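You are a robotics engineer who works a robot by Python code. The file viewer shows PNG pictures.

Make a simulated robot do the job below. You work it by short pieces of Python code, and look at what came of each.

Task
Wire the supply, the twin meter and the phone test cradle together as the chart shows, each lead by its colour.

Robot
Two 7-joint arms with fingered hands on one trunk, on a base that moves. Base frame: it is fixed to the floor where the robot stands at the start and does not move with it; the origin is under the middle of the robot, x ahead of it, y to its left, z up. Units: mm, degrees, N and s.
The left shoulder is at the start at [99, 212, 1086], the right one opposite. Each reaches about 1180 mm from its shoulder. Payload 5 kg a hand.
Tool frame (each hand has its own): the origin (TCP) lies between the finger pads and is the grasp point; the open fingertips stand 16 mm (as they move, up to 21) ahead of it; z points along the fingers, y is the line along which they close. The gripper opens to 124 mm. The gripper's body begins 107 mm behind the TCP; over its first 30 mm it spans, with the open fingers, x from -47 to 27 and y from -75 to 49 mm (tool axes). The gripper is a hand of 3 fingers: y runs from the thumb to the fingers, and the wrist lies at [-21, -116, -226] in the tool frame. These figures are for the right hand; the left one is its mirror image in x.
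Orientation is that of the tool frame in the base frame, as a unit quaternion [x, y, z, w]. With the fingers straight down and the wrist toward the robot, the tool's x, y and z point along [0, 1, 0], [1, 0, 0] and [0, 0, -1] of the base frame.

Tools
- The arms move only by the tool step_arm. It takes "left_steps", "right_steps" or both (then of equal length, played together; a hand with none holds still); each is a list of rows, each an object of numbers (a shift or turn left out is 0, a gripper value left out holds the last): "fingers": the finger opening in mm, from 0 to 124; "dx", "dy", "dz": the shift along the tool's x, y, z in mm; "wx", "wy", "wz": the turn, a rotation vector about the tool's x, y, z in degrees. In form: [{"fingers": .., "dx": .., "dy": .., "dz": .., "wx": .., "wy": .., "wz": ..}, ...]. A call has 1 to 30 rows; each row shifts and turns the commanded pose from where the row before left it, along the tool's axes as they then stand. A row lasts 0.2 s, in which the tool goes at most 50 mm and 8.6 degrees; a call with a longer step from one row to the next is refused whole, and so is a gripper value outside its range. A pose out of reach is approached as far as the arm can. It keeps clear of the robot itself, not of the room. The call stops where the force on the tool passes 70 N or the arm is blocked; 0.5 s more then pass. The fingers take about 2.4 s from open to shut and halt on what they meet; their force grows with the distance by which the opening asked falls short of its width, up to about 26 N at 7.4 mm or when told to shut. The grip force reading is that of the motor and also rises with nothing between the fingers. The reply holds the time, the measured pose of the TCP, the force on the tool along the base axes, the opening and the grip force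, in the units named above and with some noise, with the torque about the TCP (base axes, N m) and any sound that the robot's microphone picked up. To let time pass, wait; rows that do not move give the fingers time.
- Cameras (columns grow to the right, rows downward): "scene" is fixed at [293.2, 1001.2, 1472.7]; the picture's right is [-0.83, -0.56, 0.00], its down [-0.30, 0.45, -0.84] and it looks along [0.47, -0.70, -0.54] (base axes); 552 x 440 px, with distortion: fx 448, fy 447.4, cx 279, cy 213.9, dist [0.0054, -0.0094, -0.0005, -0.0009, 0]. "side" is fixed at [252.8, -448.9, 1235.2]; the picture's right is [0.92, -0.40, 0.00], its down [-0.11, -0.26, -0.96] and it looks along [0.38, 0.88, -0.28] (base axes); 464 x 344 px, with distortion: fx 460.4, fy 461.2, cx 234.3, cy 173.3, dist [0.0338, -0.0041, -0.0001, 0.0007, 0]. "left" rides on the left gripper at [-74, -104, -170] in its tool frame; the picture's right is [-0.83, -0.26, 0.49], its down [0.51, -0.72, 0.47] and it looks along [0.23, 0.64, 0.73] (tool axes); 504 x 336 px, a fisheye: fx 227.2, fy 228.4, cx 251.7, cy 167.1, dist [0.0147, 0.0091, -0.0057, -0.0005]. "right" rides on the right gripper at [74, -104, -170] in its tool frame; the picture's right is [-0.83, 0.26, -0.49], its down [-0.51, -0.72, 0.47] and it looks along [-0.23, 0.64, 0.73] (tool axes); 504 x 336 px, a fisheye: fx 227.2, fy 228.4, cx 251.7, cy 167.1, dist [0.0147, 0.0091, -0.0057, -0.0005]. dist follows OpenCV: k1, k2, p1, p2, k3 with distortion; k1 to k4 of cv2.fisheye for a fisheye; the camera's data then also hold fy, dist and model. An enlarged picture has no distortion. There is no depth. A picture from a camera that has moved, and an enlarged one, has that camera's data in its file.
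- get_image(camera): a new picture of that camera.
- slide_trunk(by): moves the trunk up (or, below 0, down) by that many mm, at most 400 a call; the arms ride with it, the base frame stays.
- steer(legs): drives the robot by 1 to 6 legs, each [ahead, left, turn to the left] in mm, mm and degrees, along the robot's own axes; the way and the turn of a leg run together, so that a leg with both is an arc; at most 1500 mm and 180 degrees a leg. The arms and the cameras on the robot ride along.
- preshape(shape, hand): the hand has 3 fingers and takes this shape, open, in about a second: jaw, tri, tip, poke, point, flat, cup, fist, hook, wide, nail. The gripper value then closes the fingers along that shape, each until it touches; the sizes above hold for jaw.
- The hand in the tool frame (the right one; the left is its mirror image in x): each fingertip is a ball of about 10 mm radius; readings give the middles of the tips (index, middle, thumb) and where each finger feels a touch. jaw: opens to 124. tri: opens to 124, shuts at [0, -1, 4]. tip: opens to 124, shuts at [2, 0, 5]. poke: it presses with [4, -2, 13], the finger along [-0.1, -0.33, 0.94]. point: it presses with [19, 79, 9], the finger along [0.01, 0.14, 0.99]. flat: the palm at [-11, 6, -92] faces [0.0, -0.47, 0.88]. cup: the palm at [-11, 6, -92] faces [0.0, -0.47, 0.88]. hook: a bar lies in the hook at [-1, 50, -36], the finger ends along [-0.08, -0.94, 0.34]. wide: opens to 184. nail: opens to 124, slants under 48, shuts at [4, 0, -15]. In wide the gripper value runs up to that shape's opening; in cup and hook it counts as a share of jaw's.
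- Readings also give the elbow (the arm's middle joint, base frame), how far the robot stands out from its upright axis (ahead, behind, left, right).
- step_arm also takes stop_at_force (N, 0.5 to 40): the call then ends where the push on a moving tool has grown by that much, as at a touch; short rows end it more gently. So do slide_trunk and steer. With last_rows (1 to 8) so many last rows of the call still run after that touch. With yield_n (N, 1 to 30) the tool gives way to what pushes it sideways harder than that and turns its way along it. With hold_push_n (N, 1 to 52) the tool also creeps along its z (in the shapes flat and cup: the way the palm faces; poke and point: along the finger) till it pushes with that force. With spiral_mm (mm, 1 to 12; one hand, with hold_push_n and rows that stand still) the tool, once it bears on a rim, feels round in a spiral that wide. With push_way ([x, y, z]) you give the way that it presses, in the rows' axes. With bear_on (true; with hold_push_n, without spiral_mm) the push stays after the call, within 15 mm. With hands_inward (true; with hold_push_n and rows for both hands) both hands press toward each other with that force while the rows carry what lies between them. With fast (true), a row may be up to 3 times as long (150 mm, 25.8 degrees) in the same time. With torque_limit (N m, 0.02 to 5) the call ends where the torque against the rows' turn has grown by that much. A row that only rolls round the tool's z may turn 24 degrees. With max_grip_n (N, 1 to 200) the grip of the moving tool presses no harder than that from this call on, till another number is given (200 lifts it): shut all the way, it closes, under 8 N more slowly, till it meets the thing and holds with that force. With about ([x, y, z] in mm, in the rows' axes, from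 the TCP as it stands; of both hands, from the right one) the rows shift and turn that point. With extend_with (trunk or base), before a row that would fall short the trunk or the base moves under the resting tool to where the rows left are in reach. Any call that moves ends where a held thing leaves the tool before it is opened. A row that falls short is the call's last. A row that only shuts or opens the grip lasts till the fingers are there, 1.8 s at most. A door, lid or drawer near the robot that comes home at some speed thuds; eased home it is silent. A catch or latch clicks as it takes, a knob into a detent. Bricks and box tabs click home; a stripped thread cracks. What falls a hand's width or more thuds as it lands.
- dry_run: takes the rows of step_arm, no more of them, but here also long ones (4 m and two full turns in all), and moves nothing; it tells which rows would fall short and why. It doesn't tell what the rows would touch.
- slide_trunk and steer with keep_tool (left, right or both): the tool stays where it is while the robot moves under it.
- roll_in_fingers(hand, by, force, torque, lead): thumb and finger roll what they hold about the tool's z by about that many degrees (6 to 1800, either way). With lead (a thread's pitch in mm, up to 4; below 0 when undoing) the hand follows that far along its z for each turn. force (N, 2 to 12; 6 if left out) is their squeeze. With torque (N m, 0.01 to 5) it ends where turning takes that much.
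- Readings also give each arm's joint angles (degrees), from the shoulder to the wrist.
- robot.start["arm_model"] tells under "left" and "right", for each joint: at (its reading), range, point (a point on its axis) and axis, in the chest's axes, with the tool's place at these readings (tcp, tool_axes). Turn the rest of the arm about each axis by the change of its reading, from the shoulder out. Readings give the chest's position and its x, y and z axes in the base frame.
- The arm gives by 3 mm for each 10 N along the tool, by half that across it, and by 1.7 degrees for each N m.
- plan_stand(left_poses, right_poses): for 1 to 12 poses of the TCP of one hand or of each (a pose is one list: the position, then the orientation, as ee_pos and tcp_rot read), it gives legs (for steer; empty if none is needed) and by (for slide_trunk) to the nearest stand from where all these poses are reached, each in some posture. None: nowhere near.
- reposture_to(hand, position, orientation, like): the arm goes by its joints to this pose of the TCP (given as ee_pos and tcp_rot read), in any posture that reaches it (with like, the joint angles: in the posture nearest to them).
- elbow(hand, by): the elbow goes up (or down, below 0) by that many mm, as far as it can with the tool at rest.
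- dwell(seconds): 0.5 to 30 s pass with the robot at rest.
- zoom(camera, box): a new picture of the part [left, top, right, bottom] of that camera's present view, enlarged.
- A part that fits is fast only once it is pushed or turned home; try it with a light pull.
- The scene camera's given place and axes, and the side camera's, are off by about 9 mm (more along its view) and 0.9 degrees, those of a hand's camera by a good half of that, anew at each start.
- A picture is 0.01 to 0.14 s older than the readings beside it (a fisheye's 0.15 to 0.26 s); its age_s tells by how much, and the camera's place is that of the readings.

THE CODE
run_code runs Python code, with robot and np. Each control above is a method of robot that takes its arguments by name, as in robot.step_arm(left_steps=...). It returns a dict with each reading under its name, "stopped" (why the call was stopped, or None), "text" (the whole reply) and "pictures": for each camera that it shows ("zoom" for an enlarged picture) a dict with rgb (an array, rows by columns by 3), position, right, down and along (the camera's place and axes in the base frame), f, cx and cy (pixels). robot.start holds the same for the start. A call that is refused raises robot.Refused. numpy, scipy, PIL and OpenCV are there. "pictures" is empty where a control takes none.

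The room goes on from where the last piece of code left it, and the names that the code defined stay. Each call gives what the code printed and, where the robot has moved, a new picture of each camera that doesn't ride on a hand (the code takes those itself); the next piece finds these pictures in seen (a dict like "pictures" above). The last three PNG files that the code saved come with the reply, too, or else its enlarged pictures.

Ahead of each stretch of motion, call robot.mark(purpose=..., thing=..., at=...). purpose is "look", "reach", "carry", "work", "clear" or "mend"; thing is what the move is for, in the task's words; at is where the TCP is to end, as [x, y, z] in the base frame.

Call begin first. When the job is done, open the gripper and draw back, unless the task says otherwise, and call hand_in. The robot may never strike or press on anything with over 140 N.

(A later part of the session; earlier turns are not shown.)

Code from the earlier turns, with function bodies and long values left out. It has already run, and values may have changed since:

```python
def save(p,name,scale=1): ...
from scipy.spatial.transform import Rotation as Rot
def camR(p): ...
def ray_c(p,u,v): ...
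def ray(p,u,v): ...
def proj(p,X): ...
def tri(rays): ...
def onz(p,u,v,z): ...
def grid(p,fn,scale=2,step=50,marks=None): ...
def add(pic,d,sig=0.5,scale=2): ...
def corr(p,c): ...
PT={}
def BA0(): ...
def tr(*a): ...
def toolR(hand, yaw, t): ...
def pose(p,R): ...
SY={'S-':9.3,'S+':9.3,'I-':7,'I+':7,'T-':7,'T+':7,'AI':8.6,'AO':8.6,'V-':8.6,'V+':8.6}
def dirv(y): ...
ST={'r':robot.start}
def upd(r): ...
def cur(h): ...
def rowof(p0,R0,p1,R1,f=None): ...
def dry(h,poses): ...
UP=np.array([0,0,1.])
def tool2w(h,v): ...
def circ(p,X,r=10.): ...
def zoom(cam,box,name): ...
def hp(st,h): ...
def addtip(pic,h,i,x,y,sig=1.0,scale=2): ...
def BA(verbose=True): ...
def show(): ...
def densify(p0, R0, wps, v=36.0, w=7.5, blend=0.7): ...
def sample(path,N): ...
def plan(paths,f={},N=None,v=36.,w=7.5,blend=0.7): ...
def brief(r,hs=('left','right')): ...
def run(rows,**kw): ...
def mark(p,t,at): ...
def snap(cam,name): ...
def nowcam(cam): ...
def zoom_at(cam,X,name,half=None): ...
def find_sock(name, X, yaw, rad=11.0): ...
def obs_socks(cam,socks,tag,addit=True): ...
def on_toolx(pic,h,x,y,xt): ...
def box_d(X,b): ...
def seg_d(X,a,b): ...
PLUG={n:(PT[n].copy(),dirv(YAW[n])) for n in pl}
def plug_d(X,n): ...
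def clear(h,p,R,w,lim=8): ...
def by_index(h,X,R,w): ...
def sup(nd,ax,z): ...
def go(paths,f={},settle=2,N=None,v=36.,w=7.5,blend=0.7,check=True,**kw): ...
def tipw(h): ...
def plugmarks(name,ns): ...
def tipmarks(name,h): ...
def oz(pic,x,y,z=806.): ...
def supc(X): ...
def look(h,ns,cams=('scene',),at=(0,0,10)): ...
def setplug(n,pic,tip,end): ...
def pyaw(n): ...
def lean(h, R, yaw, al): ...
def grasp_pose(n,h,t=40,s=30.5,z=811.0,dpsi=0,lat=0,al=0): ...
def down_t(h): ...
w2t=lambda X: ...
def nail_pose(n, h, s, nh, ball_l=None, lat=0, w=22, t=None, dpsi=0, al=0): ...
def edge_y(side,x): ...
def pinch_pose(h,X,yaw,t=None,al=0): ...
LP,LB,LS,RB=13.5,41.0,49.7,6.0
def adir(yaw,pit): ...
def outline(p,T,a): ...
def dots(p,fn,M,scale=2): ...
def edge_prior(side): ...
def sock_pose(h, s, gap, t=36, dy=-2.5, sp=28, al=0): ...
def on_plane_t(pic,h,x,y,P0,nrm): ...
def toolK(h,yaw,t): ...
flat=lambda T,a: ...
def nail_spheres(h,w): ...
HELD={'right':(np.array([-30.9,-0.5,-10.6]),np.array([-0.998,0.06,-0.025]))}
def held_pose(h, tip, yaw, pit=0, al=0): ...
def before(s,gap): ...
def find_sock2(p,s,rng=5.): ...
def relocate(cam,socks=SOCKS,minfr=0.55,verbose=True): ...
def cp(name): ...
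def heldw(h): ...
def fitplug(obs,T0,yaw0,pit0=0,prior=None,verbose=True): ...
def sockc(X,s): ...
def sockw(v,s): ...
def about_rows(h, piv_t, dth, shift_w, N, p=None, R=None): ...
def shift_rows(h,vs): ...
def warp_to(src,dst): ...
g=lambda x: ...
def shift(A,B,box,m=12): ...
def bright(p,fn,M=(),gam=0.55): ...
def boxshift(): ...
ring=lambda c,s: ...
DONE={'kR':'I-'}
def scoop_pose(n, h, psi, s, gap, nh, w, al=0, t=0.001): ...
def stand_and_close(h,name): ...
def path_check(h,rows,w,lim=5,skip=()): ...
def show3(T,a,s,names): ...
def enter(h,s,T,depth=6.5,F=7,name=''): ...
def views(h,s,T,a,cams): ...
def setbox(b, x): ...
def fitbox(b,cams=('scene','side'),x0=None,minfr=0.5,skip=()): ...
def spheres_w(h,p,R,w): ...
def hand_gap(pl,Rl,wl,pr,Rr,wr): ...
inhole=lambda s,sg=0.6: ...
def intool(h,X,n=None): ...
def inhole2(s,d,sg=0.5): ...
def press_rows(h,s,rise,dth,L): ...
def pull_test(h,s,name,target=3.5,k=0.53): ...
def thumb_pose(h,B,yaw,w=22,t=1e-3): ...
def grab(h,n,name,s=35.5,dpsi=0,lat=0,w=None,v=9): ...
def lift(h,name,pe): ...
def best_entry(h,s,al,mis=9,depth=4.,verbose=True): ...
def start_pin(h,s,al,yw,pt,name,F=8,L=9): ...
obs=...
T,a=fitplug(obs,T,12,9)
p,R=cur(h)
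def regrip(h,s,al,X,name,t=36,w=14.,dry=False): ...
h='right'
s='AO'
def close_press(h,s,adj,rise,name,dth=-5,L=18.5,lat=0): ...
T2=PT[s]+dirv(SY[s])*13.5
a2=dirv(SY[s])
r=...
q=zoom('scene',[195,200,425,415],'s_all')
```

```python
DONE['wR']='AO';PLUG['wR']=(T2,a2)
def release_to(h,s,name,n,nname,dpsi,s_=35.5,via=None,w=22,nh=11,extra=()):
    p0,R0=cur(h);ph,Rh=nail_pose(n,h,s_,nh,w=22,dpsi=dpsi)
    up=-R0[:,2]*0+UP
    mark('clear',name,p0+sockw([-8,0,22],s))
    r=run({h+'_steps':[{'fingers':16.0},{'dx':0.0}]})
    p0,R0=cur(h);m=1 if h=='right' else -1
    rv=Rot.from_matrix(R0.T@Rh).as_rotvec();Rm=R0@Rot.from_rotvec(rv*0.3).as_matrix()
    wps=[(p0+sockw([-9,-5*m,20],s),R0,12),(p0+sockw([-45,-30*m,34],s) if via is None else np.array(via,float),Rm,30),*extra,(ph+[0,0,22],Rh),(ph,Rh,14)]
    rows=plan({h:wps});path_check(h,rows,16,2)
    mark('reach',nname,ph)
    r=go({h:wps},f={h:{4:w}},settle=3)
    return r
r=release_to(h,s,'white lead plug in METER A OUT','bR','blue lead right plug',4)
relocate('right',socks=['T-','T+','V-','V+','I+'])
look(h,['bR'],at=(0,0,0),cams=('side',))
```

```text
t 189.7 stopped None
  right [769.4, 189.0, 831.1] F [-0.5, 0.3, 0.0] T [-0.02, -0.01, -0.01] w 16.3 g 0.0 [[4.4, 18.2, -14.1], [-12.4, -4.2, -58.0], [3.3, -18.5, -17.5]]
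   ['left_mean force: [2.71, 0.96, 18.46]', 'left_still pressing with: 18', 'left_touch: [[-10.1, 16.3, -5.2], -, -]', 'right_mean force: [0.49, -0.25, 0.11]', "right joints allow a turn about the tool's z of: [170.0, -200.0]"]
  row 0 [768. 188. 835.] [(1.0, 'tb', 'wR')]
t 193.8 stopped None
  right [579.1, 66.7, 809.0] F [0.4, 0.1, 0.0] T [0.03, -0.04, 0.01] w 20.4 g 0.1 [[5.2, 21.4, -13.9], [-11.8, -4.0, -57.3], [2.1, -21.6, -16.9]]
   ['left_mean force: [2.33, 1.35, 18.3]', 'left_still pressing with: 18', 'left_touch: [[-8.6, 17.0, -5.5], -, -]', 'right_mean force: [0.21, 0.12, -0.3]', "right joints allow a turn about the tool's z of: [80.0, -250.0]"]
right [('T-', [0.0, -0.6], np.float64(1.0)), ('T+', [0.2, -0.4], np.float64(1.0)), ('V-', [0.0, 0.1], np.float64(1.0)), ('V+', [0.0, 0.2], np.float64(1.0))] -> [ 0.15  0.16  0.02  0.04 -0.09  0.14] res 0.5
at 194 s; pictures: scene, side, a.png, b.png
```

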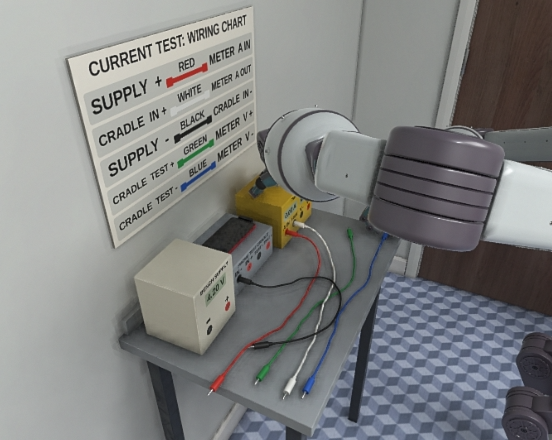

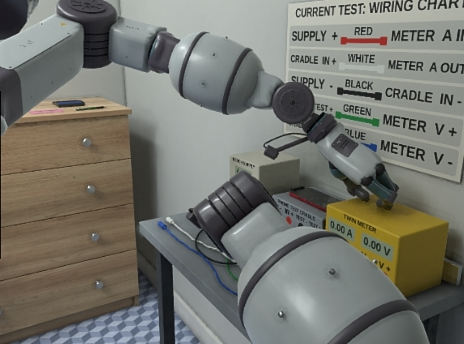

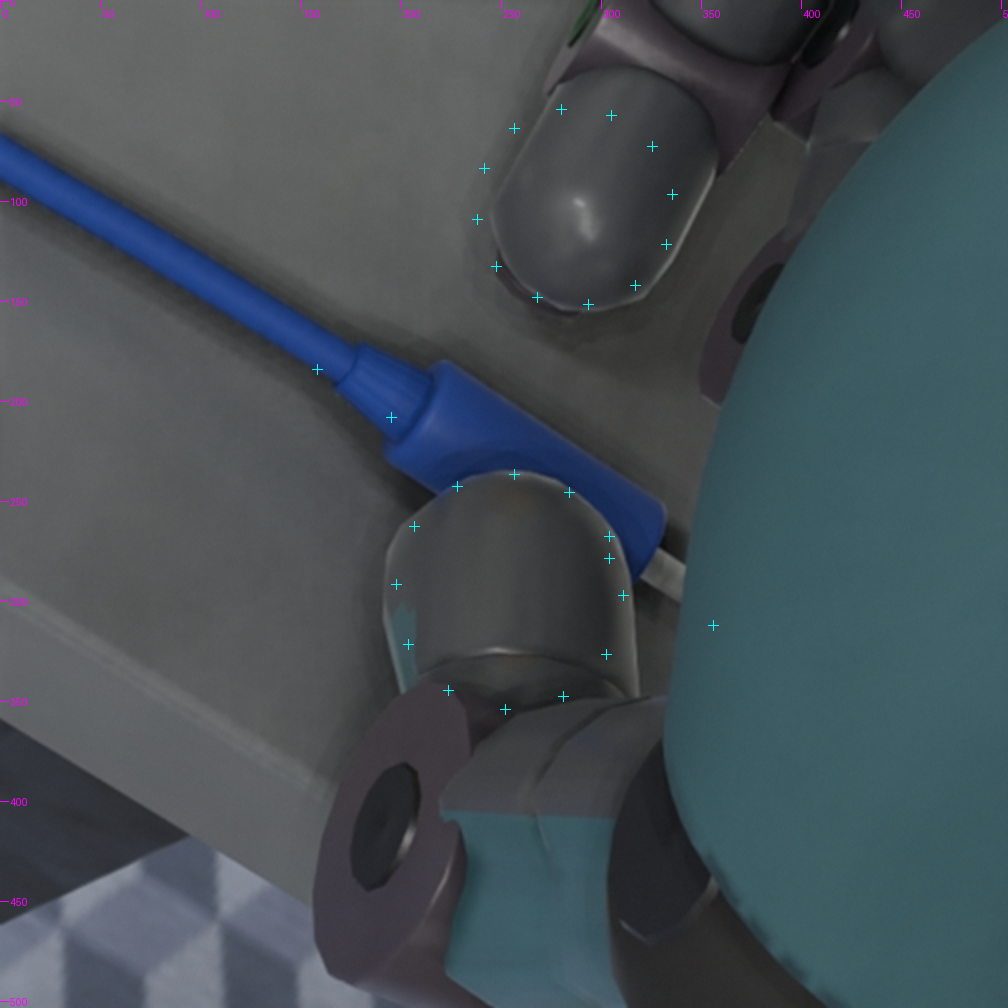

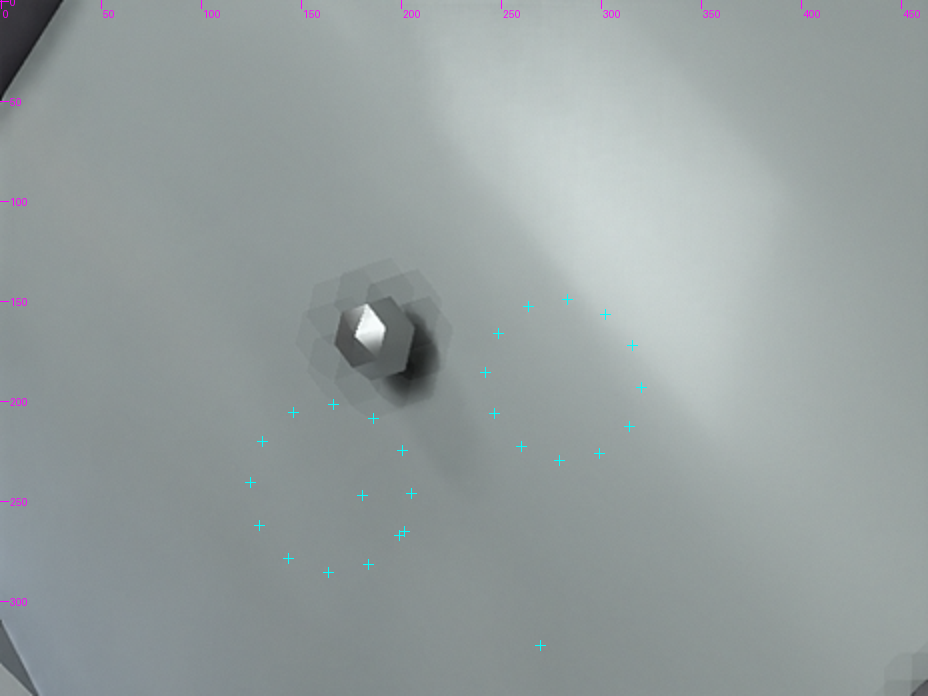

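```python
obs=[('r_t',LS,348,366),('r_t','b',385,456),('r_t','b',447,361),('r_t','f',665,512),('r_t','e',560,433),('r_t','e',425,486),('r_t','p',675,560),('r_t','p',665,594)]
T,a=fitplug(obs,PLUG['bR'][0],-82,0,prior=flat);PLUG['bR']=(T,a)
print(intool(h,T-a*35,'r_t'),cur(h)[1].T@(T-a*35-cur(h)[0]))
r=grab(h,'bR','blue lead right plug',35.5,4)
look(h,['bR'],at=(0,0,-5),cams=())
```

```text
tip [584.68  34.28 805.64] yaw -82.5 pitch 0.0 sd [0.35 0.25 0.3  0.62 0.53]
  res r/49.7:[-0.2, -0.3] r/b:[0.7] r/b:[1.0] r/f:[0.8] r/e:[1.4] r/e:[1.1] r/p:[-1.2] r/p:[-0.5]
[1.75 1.57 3.18] [1.99 1.5  3.38]
t 194.9 stopped None
  right [580.6, 64.1, 797.6] F [0.8, 1.4, -0.5] T [0.05, -0.03, -0.02] w 20.4 g 0.0 [[5.2, 21.4, -13.9], [-11.8, -4.0, -57.3], [2.1, -21.6, -16.9]]
   ['left_still pressing with: 18', 'left_touch: [[-9.7, 15.6, -3.7], -, -]', "right joints allow a turn about the tool's z of: [80.0, -250.0]"]
t 196.1 stopped None
  right [579.9, 64.5, 794.3] F [0.6, 0.6, 2.8] T [0.08, -0.06, 0.03] w 21.2 g 0.0 [[4.9, 21.1, -15.8], [-11.8, -4.0, -57.3], [2.1, -21.6, -16.9]]
   ['left_mean force: [2.26, 0.7, 18.65]', 'left_still pressing with: 18', 'left_touch: [[-9.0, 15.8, -5.0], -, -]', 'right_mean force: [0.55, -0.38, 1.46]', 'right_touch: [[10.4, 15.3, -5.1], -, -]', "right joints allow a turn about the tool's z of: [80.0, -250.0]"]
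  stand z 794.3
t 197.8 stopped None
  right [579.6, 64.8, 794.1] F [0.4, 0.3, 3.1] T [0.06, 0.02, -0.01] w 7.7 g 5.1 [[5.4, 12.3, -14.1], [-12.4, -5.0, -64.5], [3.9, -14.9, -17.3]]
   ['left_mean force: [2.82, 1.45, 18.2]', 'left_still pressing with: 18', 'left_touch: [[-8.8, 16.3, -4.9], -, -]', 'right_mean force: [0.59, 0.2, 2.26]', 'right_touch: [[8.2, 7.3, -9.6], -, [3.0, -7.4, -13.0]]', "right joints allow a turn about the tool's z of: [80.0, -250.0]"]
at 198 s; pictures: scene, side, a.png
```

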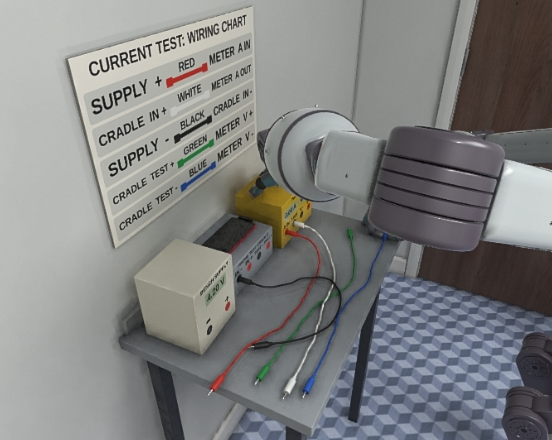

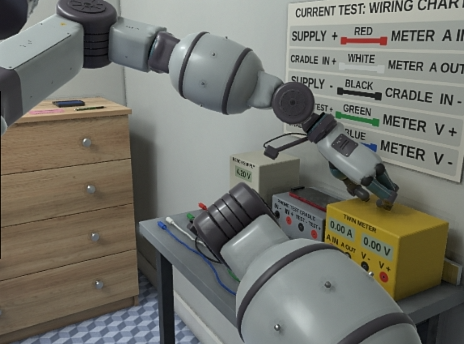

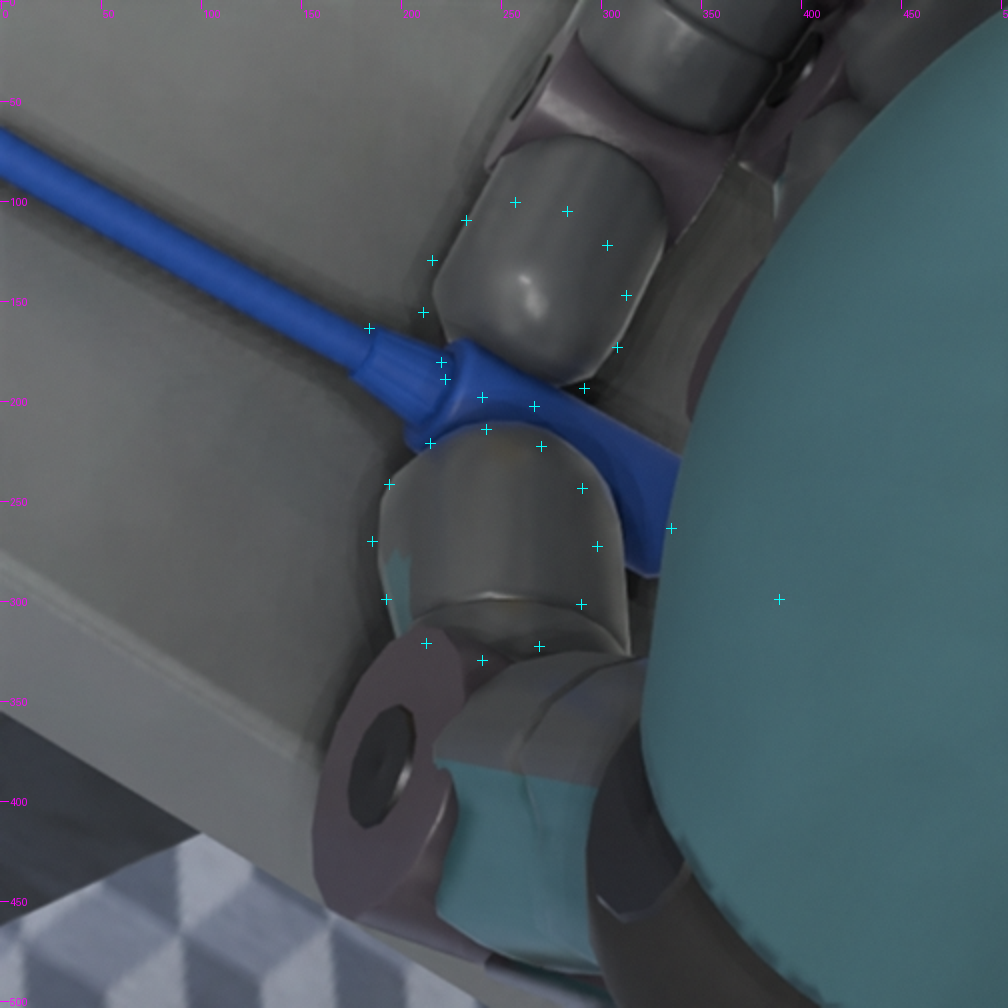

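```python
def carry(h,n,s,al,name,yaw_mid,mid,yw=3,pt=7,gap=11,cams=('right','scene','side'),extra=()):
    pe,Re=held_pose(h,before(s,gap),SY[s]+yw,pt,al)
    pm,Rm=held_pose(h,before(s,0)+sockw(mid,s),yaw_mid,2,al/3)
    m=1 if h=='right' else -1
    wps=[*extra,(pm,Rm,22),(pe-dirv(SY[s])*14+sockw([0,-3*m,0],s),Re,22),(pe,Re,12)]
    if not lift(h,name,pe): print('lift failed');return None,None
    rows=plan({h:wps});path_check(h,rows,5,4,skip=(n,))
    r=go({h:wps},f={h:0},settle=3,max_grip_n=12)
    T,a=heldw(h);print(sockc(T,s));views(h,s,T,a,cams);return T,a
h='right';s='V-';HELD[h]=(np.array([-30.8,0.3,-13]),np.array([-0.995,0.05,-0.03]))
T,a=carry(h,'bR',s,18,'blue lead right plug to METER V-',-36,[-80,-42,0])
```

```text
t 198.9 stopped None
  right [581.4, 65.0, 815.9] F [0.0, -0.5, 0.4] T [0.01, -0.03, 0.02] w 6.6 g 4.7 [[5.4, 12.3, -14.1], [-12.5, -3.8, -68.8], [3.9, -14.9, -17.3]]
   ['left_still pressing with: 18', 'left_touch: [[-9.3, 16.0, -4.0], -, -]', 'right_touch: [[6.2, 5.3, -13.2], -, [3.3, -6.3, -12.5]]', "right joints allow a turn about the tool's z of: [80.0, -250.0]"]
t 202.8 stopped None
  right [741.9, 139.6, 824.7] F [0.6, 0.5, 0.2] T [0.0, -0.03, -0.02] w 4.0 g 12.1 [[6.0, 11.7, -13.8], [-12.0, -4.1, -71.3], [2.8, -13.6, -15.9]]
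   ['left_mean force: [2.53, 1.6, 18.18]', 'left_still pressing with: 18', 'left_touch: [[-9.5, 15.9, -4.6], -, -]', 'right_mean force: [0.07, -0.19, -0.28]', 'right_touch: [[3.3, 3.3, -9.5], -, [3.3, -5.8, -13.3]]', "right joints allow a turn about the tool's z of: [190.0, -100.0]"]
[-12.26  -1.75  -0.39]
right [] -> [0. 0. 0. 0. 0. 0.] res None
at 203 s; pictures: scene, side, a.png, b.png, c.png
```

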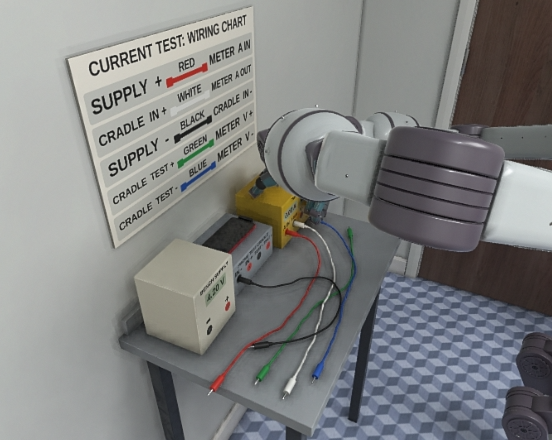

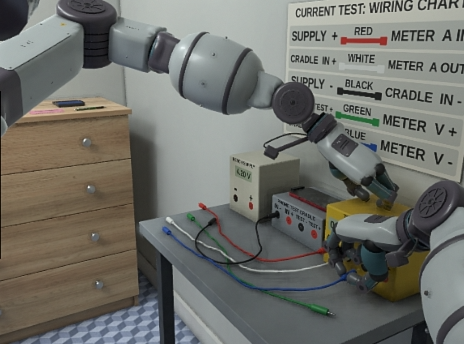

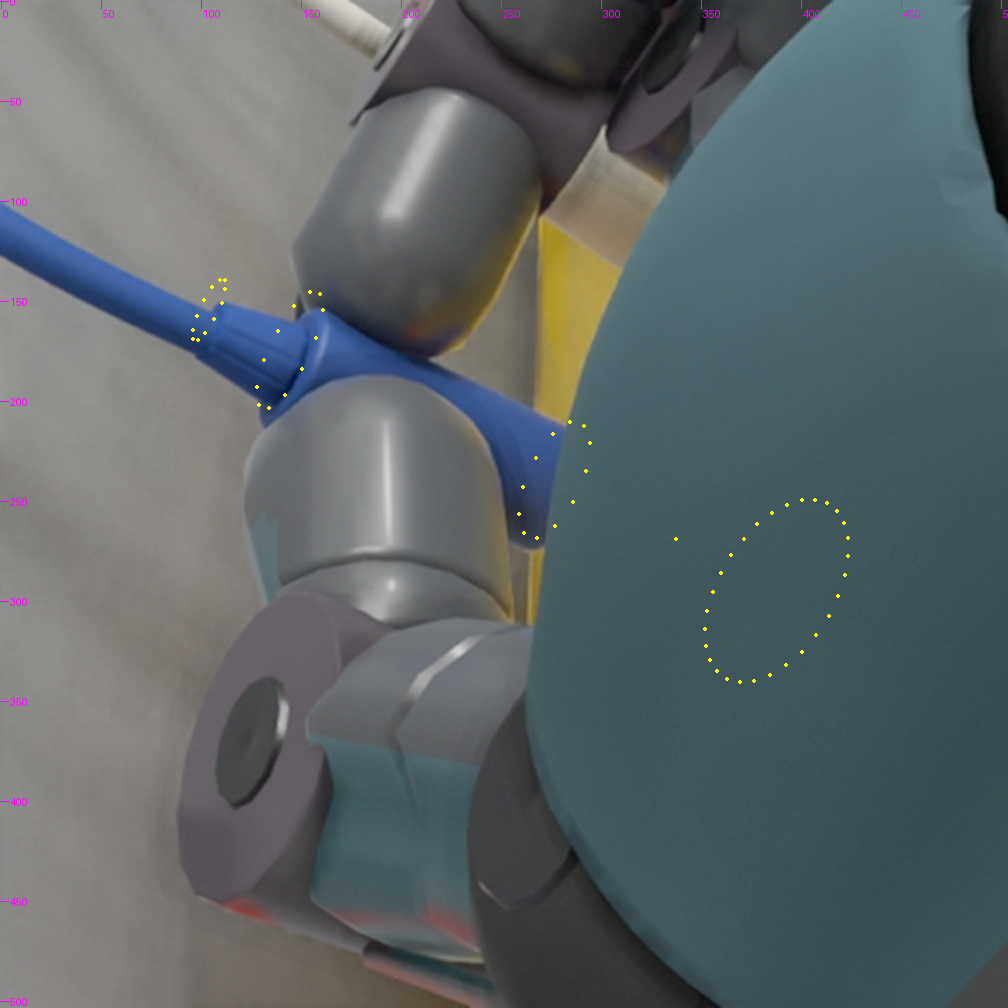

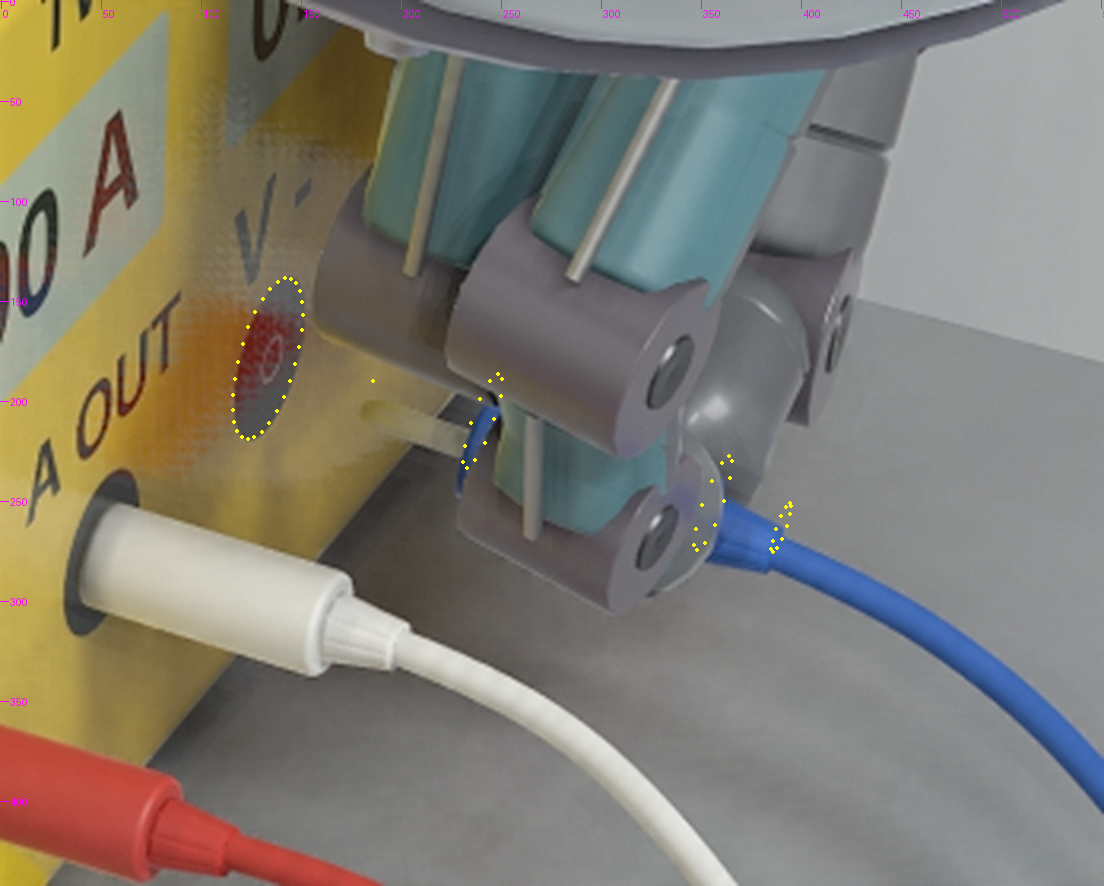

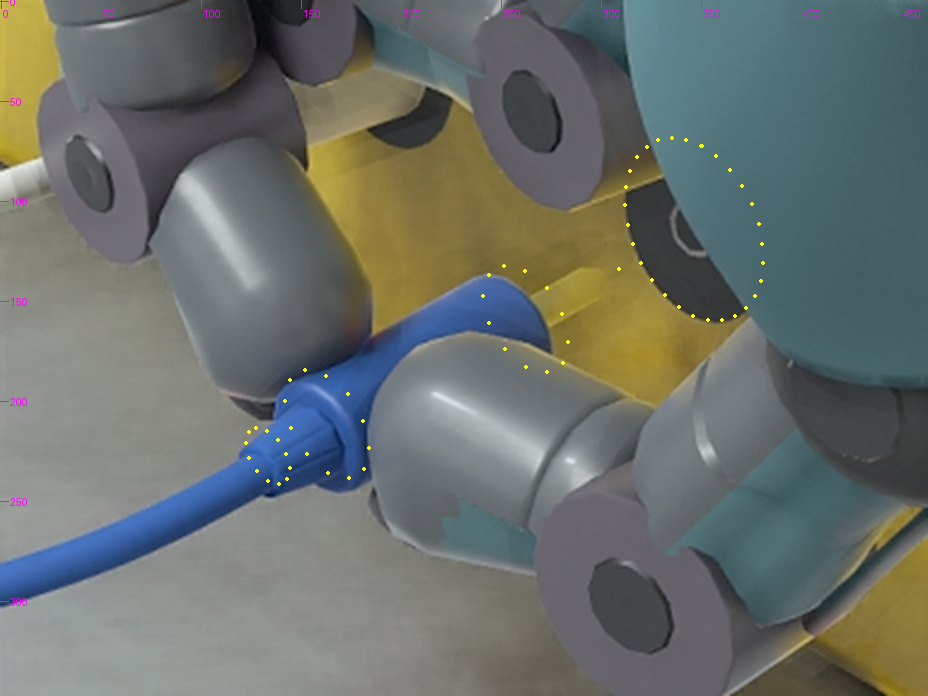

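```python
obs=[('s_m',0,361,409),('s_m',LS,775,549),('s_m','p',440,416),('s_m','p',440,445),
('d_m',0,602,276),('d_m',LS,259,471),('d_m','b',292,387),('d_m','b',345,491),('d_m','f',490,276),('d_m','f',551,345),('d_m','e',420,311)]
T,a=fitplug(obs,T,9,7)
p,R=cur(h);HELD[h]=(R.T@(T-p),R.T@a);print(sockc(T,s),HELD[h])
best_entry(h,s,18,7);yw,pt=best_entry(h,s,18,9)
T,a=start_pin(h,s,18,2,8,'blue lead right plug into METER V-',L=10)
views(h,s,T,a,('right','scene','side'))
```

```text
tip [771.74 141.85 837.56] yaw 10.7 pitch 7.4 sd [0.17 0.23 0.19 0.44 0.37]
  res s/0:[0.5, -1.4] s/49.7:[-0.2, -0.1] s/p:[-0.8] s/p:[-2.2] d/0:[-0.4, -0.0] d/49.7:[0.5, 0.1] d/b:[-0.2] d/b:[0.7] d/f:[0.6] d/f:[0.3] d/e:[0.4]
[-12.14   0.64  -2.29] (array([-30.79,   1.97, -10.45]), array([-1.  ,  0.08, -0.03]))
mis 7 ((-0.1, 'mpip', 'meter'), np.float64(3.4999999999999996), np.float64(6.062177826491071), [(-0.1, 'mpip', 'meter'), (1.0, 'mdip', 'meter'), (2.5, 'palm', 'meter'), (3.5, 'mmcp', 'meter')])
mis 9 ((1.4, 'mpip', 'meter'), np.float64(4.499999999999999), np.float64(7.794228634059948), [(1.4, 'mpip', 'meter'), (1.6, 'mdip', 'meter'), (3.0, 'palm', 'meter'), (5.6, 'palm2', 'meter')])
t 205.4 stopped stopped in row 11 (right hand): the force on the tool changed by as much as was asked; the commanded pose now lies on the row's line, as far along as the tool got
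  right [758.0, 144.4, 825.2] F [-3.9, -1.6, -0.5] T [0.02, -0.04, -0.03] w 4.1 g 11.9 [[6.0, 11.7, -13.8], [-12.0, -4.1, -71.3], [5.0, -14.4, -16.3]]
   ['left_mean force: [3.26, 1.48, 17.43]', 'left_still pressing with: 18', 'left_touch: [[-9.7, 15.8, -4.4], -, -]', 'right_mean force: [-7.99, -0.81, -0.9]', 'right_touch: [[3.4, 3.8, -9.9], -, [3.9, -6.4, -13.0]]', "right joints allow a turn about the tool's z of: [190.0, -100.0]", "stopped in row 11 (right hand): the force on the tool changed by as much as was asked; the commanded pose now lies on the row's line, as far along as the tool got"]
tip by readings [ 4.17  2.46 -1.42]
right [] -> [0. 0. 0. 0. 0. 0.] res None
at 205 s; pictures: scene, side, a.png, b.png, c.png
```

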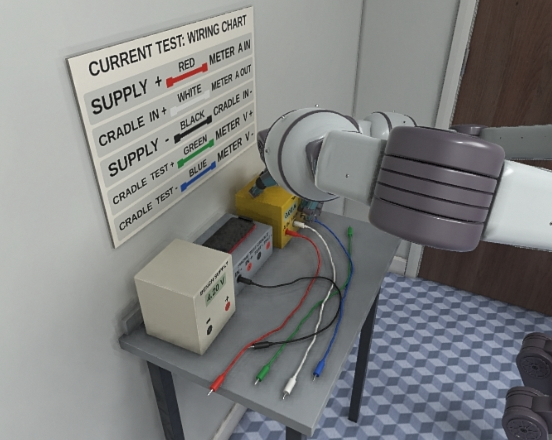

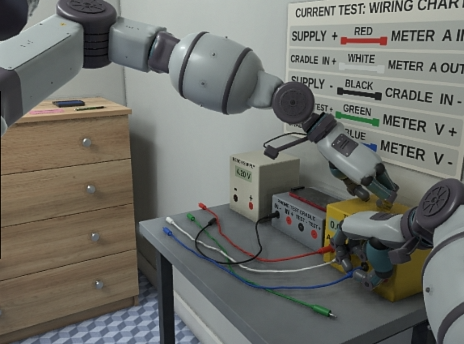

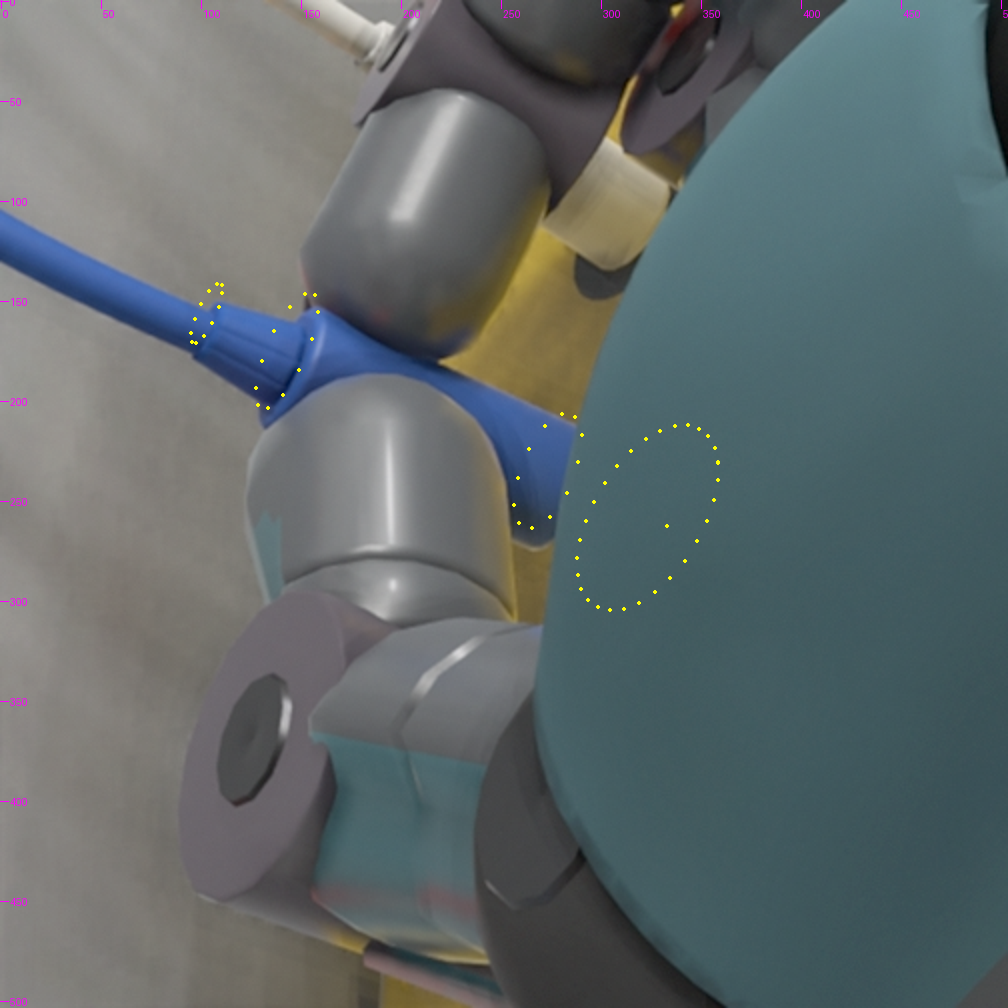

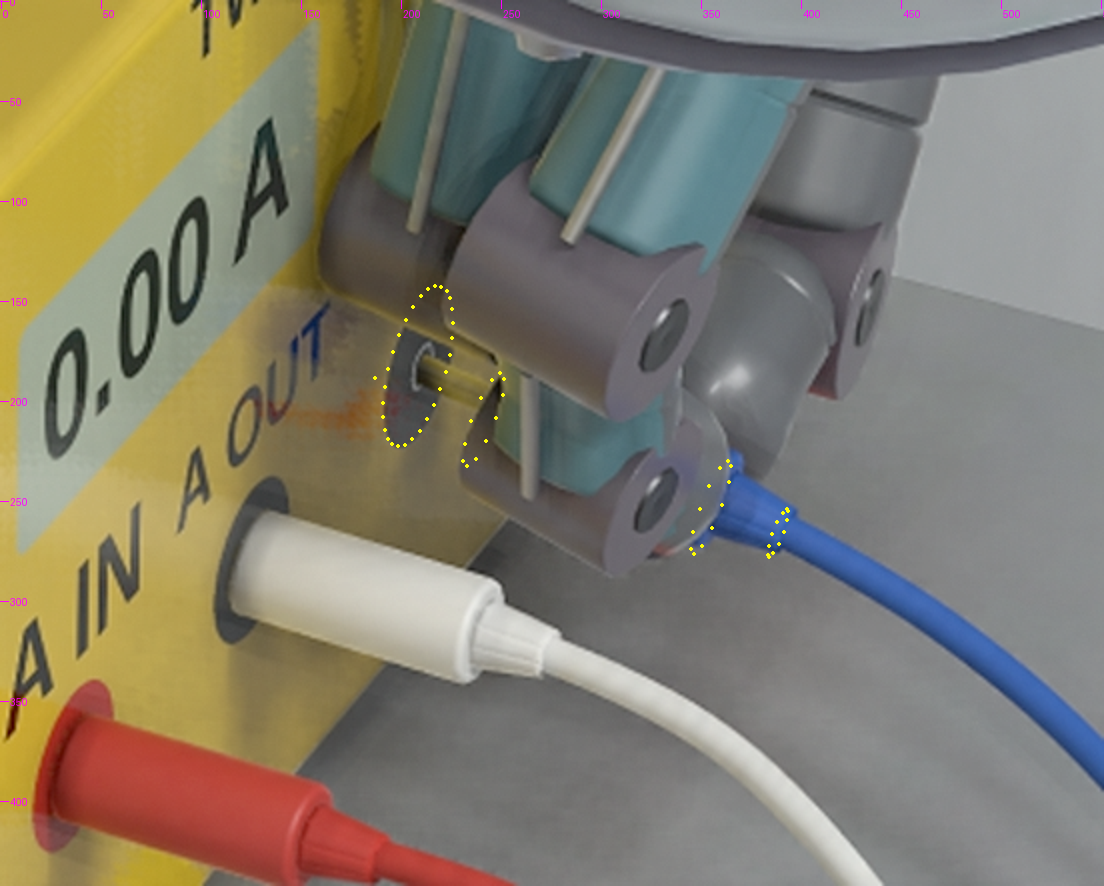

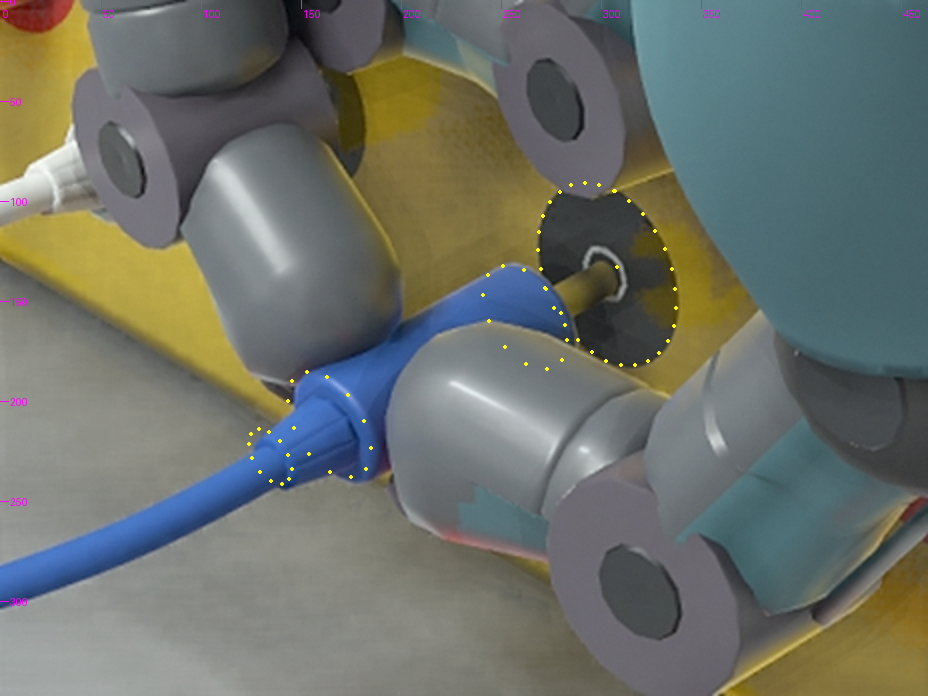

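```python
obs=[('s_m',LS,786,528),('s_m','b',737,453),('s_m','p',470,371),('s_m','p',470,402),
('d_m',LS,272,462),('d_m','b',310,372),('d_m','b',363,481),('d_m','f',513,263),('d_m','f',574,335),('d_m','e',440,301)]
T,a=fitplug(obs,T,9,7,prior=inhole(s))
def regrip2(h,s,al,T,a,name,t=36,w=14.,sp=34.,mind=2.6):
    r=ST['r'];p,R=cur(h);n=dirv(SY[s]);tc=[c for c in r[h+'_touch'][::2] if isinstance(c,list)]
    Xr=sockc(p+R@np.mean(tc,0),s);Xt=sockc(T-a*sp,s);F=-np.array(r[h+'_force'])@n
    print('depth',sockc(T,s),'pinch by readings',Xr,'plug point',Xt,'push',F)
    if sockc(T,s)[0]<mind: print('too shallow');return None
    X=np.array([Xt[0]-0.4*max(F,0)+0.5*(Xr[0]-Xt[0])*0,Xt[1]*0.3+(Xr[1]-Xt[1])*0.5,Xt[2]+0.3+(Xr[2]-Xt[2])*0.5])
    return regrip(h,s,al,X,name,t,w)
r=regrip2(h,s,18,T,a,'blue lead right plug in METER V-')
views(h,s,T,a,('right','scene'))
```

```text
tip [787.16 142.81 840.66] yaw 6.8 pitch 10.6 sd [0.21 0.32 0.27 0.55 0.45]
  res s/49.7:[0.2, 0.3] s/b:[0.0] s/p:[-1.2] s/p:[-1.5] d/49.7:[0.5, -0.3] d/b:[1.0] d/b:[1.4] d/f:[0.5] d/f:[0.2] d/e:[0.0]
depth [ 3.29 -0.14  0.81] pinch by readings [-30.21  -0.02  -4.57] plug point [-30.14  -0.37  -5.42] push 4.054969309259237
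clear [(2.1, 'dip', 'wR')]
t 209.0 stopped None
  right [766.6, 144.0, 827.3] F [0.3, -0.2, 0.7] T [0.03, 0.01, 0.02] w 13.7 g 0.0 [[5.4, 17.5, -14.3], [-12.8, -5.1, -56.8], [2.4, -18.0, -15.8]]
   ['left_mean force: [2.91, 0.72, 16.6]', 'left_still pressing with: 18', 'left_touch: [[-8.7, 15.2, -4.4], -, -]', 'right_mean force: [0.26, -0.31, 0.64]', 'right_touch: [[2.3, 41.1, -18.7], -, -]', "right joints allow a turn about the tool's z of: [180.0, -240.0]"]
[5.4, 17.5, -14.3] [-29.81  17.35   0.87]
[2.4, -18.0, -15.8] [-28.21 -17.31  -7.35]
right [('S+', [-1.7, -2.0], np.float64(0.68)), ('I+', [-0.7, -2.0], np.float64(0.8)), ('T-', [-0.4, -2.1], np.float64(0.9)), ('T+', [-0.3, -2.0], np.float64(0.98))] -> [ 1.09  0.07 -0.38  0.13  0.13 -0.12] res 0.5
at 209 s; pictures: scene, side, a.png, b.png
```

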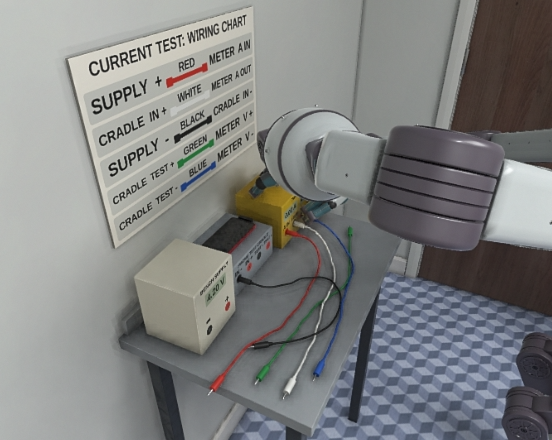

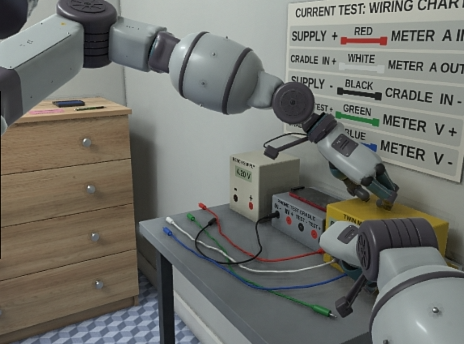

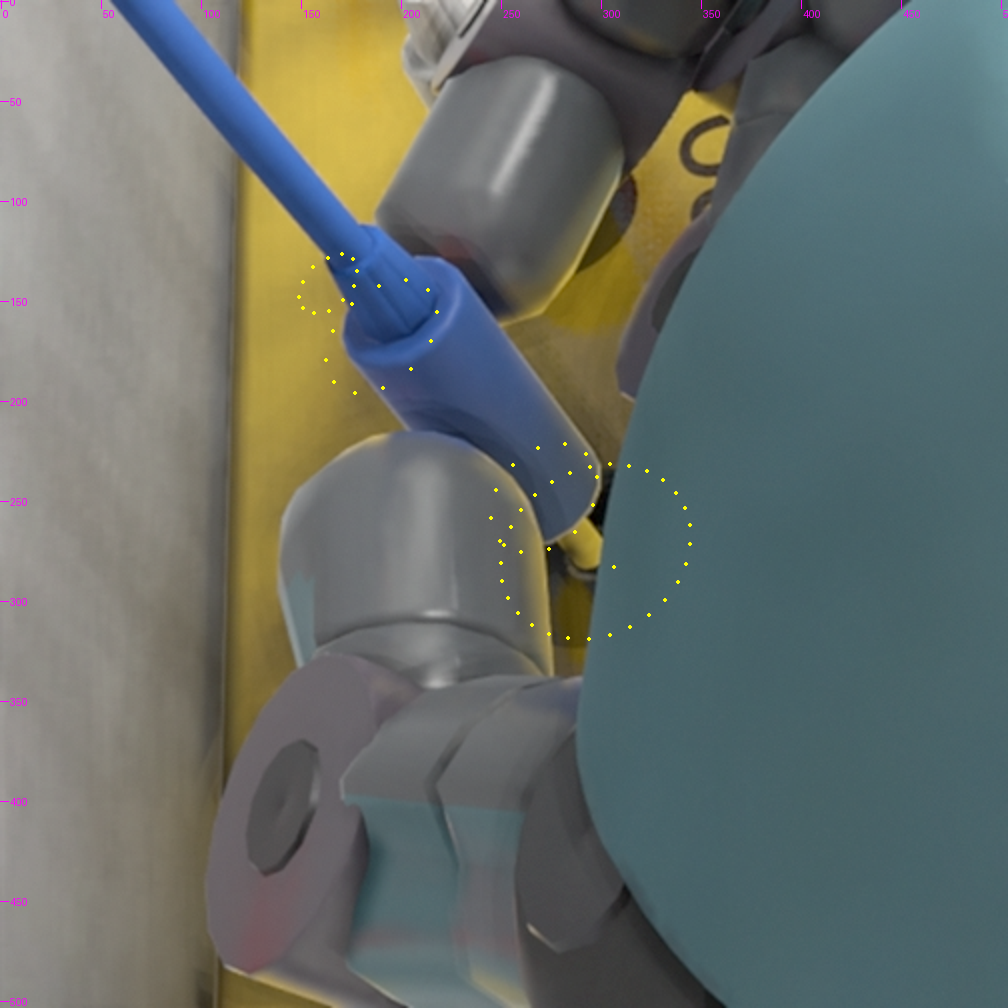

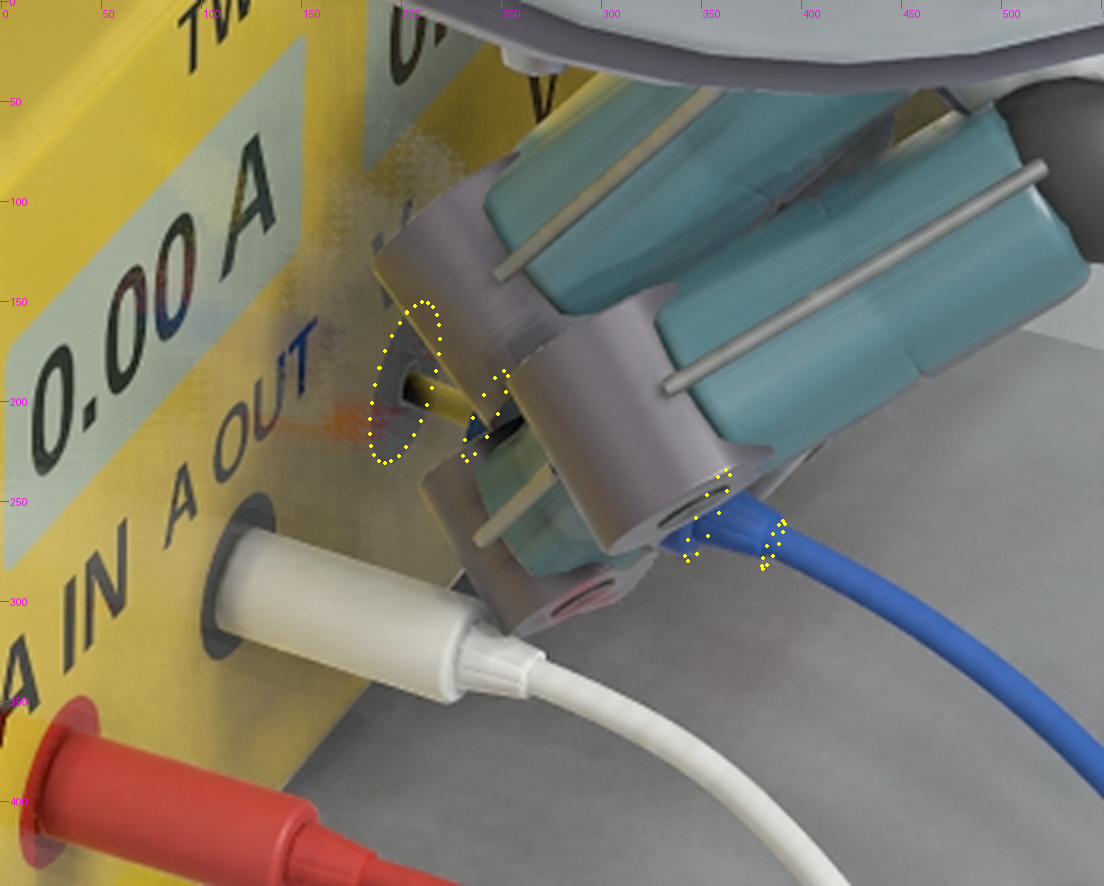

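```python
obs=[('r_m',LS,353,251,.5),('r_m','b',343,330,.5),('r_m','b',432,257,.5),('r_m','f',600,480,.5),('r_m','f',552,541,.5),('s_m',LS,770,535),('s_m','b',675,549)]
T,a=fitplug(obs,T,7,7,prior=inhole2(s,3.3))
def adj_from(h,s,T,a,sp=34.):
    p,R=cur(h);G=np.array([4.7 if h=='right' else -4.7,-1.2,-15.8]);X=T-a*sp
    d1=R@(intool(h,X)-G);d2=X-(p+R@G);c=lambda d:sockc(PT[s]+d,s)
    print('plug point',sockc(X,s),'adj by hand cam',c(d1),'by readings',c(d2));return c(d1)*0.65+c(d2)*0.35,sockc(X,s)
adj,X=adj_from(h,s,T,a)
adj[1]-=X[1]*0.7
r=close_press(h,s,adj,-X[2],'blue lead right plug into METER V-',dth=-4,L=19)
T2=PT[s]+dirv(SY[s])*13.5;a2=dirv(SY[s])
if 'snap' in r['text']: r=pull_test(h,s,'blue lead plug in METER V-',4.5,0.55)
views(h,s,T2,a2,('right','scene'))
q=zoom_at('scene',[680,130,806],'s_t',36);grid(q,'c.png')
```

```text
tip [787.29 142.7  840.17] yaw 3.9 pitch 6.9 sd [0.2  0.55 0.51 0.83 0.75]
  res r/49.7:[0.1, -0.4] r/b:[1.0] r/b:[0.8] r/f:[0.3] r/f:[0.8] s/49.7:[-0.6, 0.8] s/b:[1.0]
plug point [-30.32   1.26  -3.78] adj by hand cam [-0.36  2.19 -2.06] by readings [-0.22  2.19 -0.37]
t 209.9 stopped None
  right [766.9, 145.9, 824.7] F [0.5, -1.9, 0.7] T [0.04, 0.03, -0.03] w 7.8 g 20.0 [[6.2, 11.6, -15.3], [-12.2, -4.6, -59.4], [3.2, -14.3, -18.2]]
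   ['left_still pressing with: 18', 'left_touch: [[-9.5, 15.7, -5.4], -, -]', 'right_touch: [[4.8, 6.1, -16.2], -, [2.7, -5.9, -18.7]]', "right joints allow a turn about the tool's z of: [180.0, -240.0]"]
t 212.7 stopped None
  right [778.8, 147.7, 828.1] F [-16.2, -6.2, -2.0] T [0.07, -0.22, -0.02] w 7.7 g 20.1 [[7.5, 12.0, -14.8], [-11.5, -1.8, -70.9], [5.6, -12.7, -18.7]]
   ['left_mean force: [4.51, 1.29, 17.14]', 'left_still pressing with: 18', 'left_touch: [[-8.3, 16.5, -4.7], -, -]', 'right_mean force: [-15.99, -5.46, -2.11]', 'right_touch: [[6.6, 6.4, -16.4], [-25.0, 30.3, -31.9], [4.0, -5.5, -18.1]]', "right joints allow a turn about the tool's z of: [170.0, -230.0]", 'heard: snap']
pinch moved [12.73  0.09  4.16] now [-16.64   1.07  -2.01]
t 214.8 stopped None
  right [776.4, 146.0, 826.9] F [6.6, -0.2, -0.8] T [0.02, 0.07, 0.01] w 5.9 g 19.5 [[6.8, 11.2, -14.9], [-11.5, -1.8, -70.9], [3.7, -12.6, -16.9]]
   ['left_mean force: [1.88, -0.06, 18.98]', 'left_still pressing with: 18', 'left_touch: [[-10.1, 14.5, -4.1], -, -]', 'right_mean force: [6.87, -1.31, -0.05]', 'right_touch: [[4.8, 6.4, -16.1], -, [3.0, -6.6, -16.9]]', "right joints allow a turn about the tool's z of: [170.0, -230.0]"]
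pull 6.679502921413663 moved [-2.58 -1.42 -1.2 ]
right [('S+', [-6.1, -0.3], np.float64(0.6)), ('I+', [-3.8, -0.2], np.float64(0.78)), ('T-', [-3.8, -0.1], np.float64(0.98)), ('T+', [-3.2, -0.1], np.float64(0.99))] -> [-0.18 -0.76  0.    0.17  0.    0.03] res 0.8
at 215 s; pictures: scene, side, a.png, b.png, c.png
```

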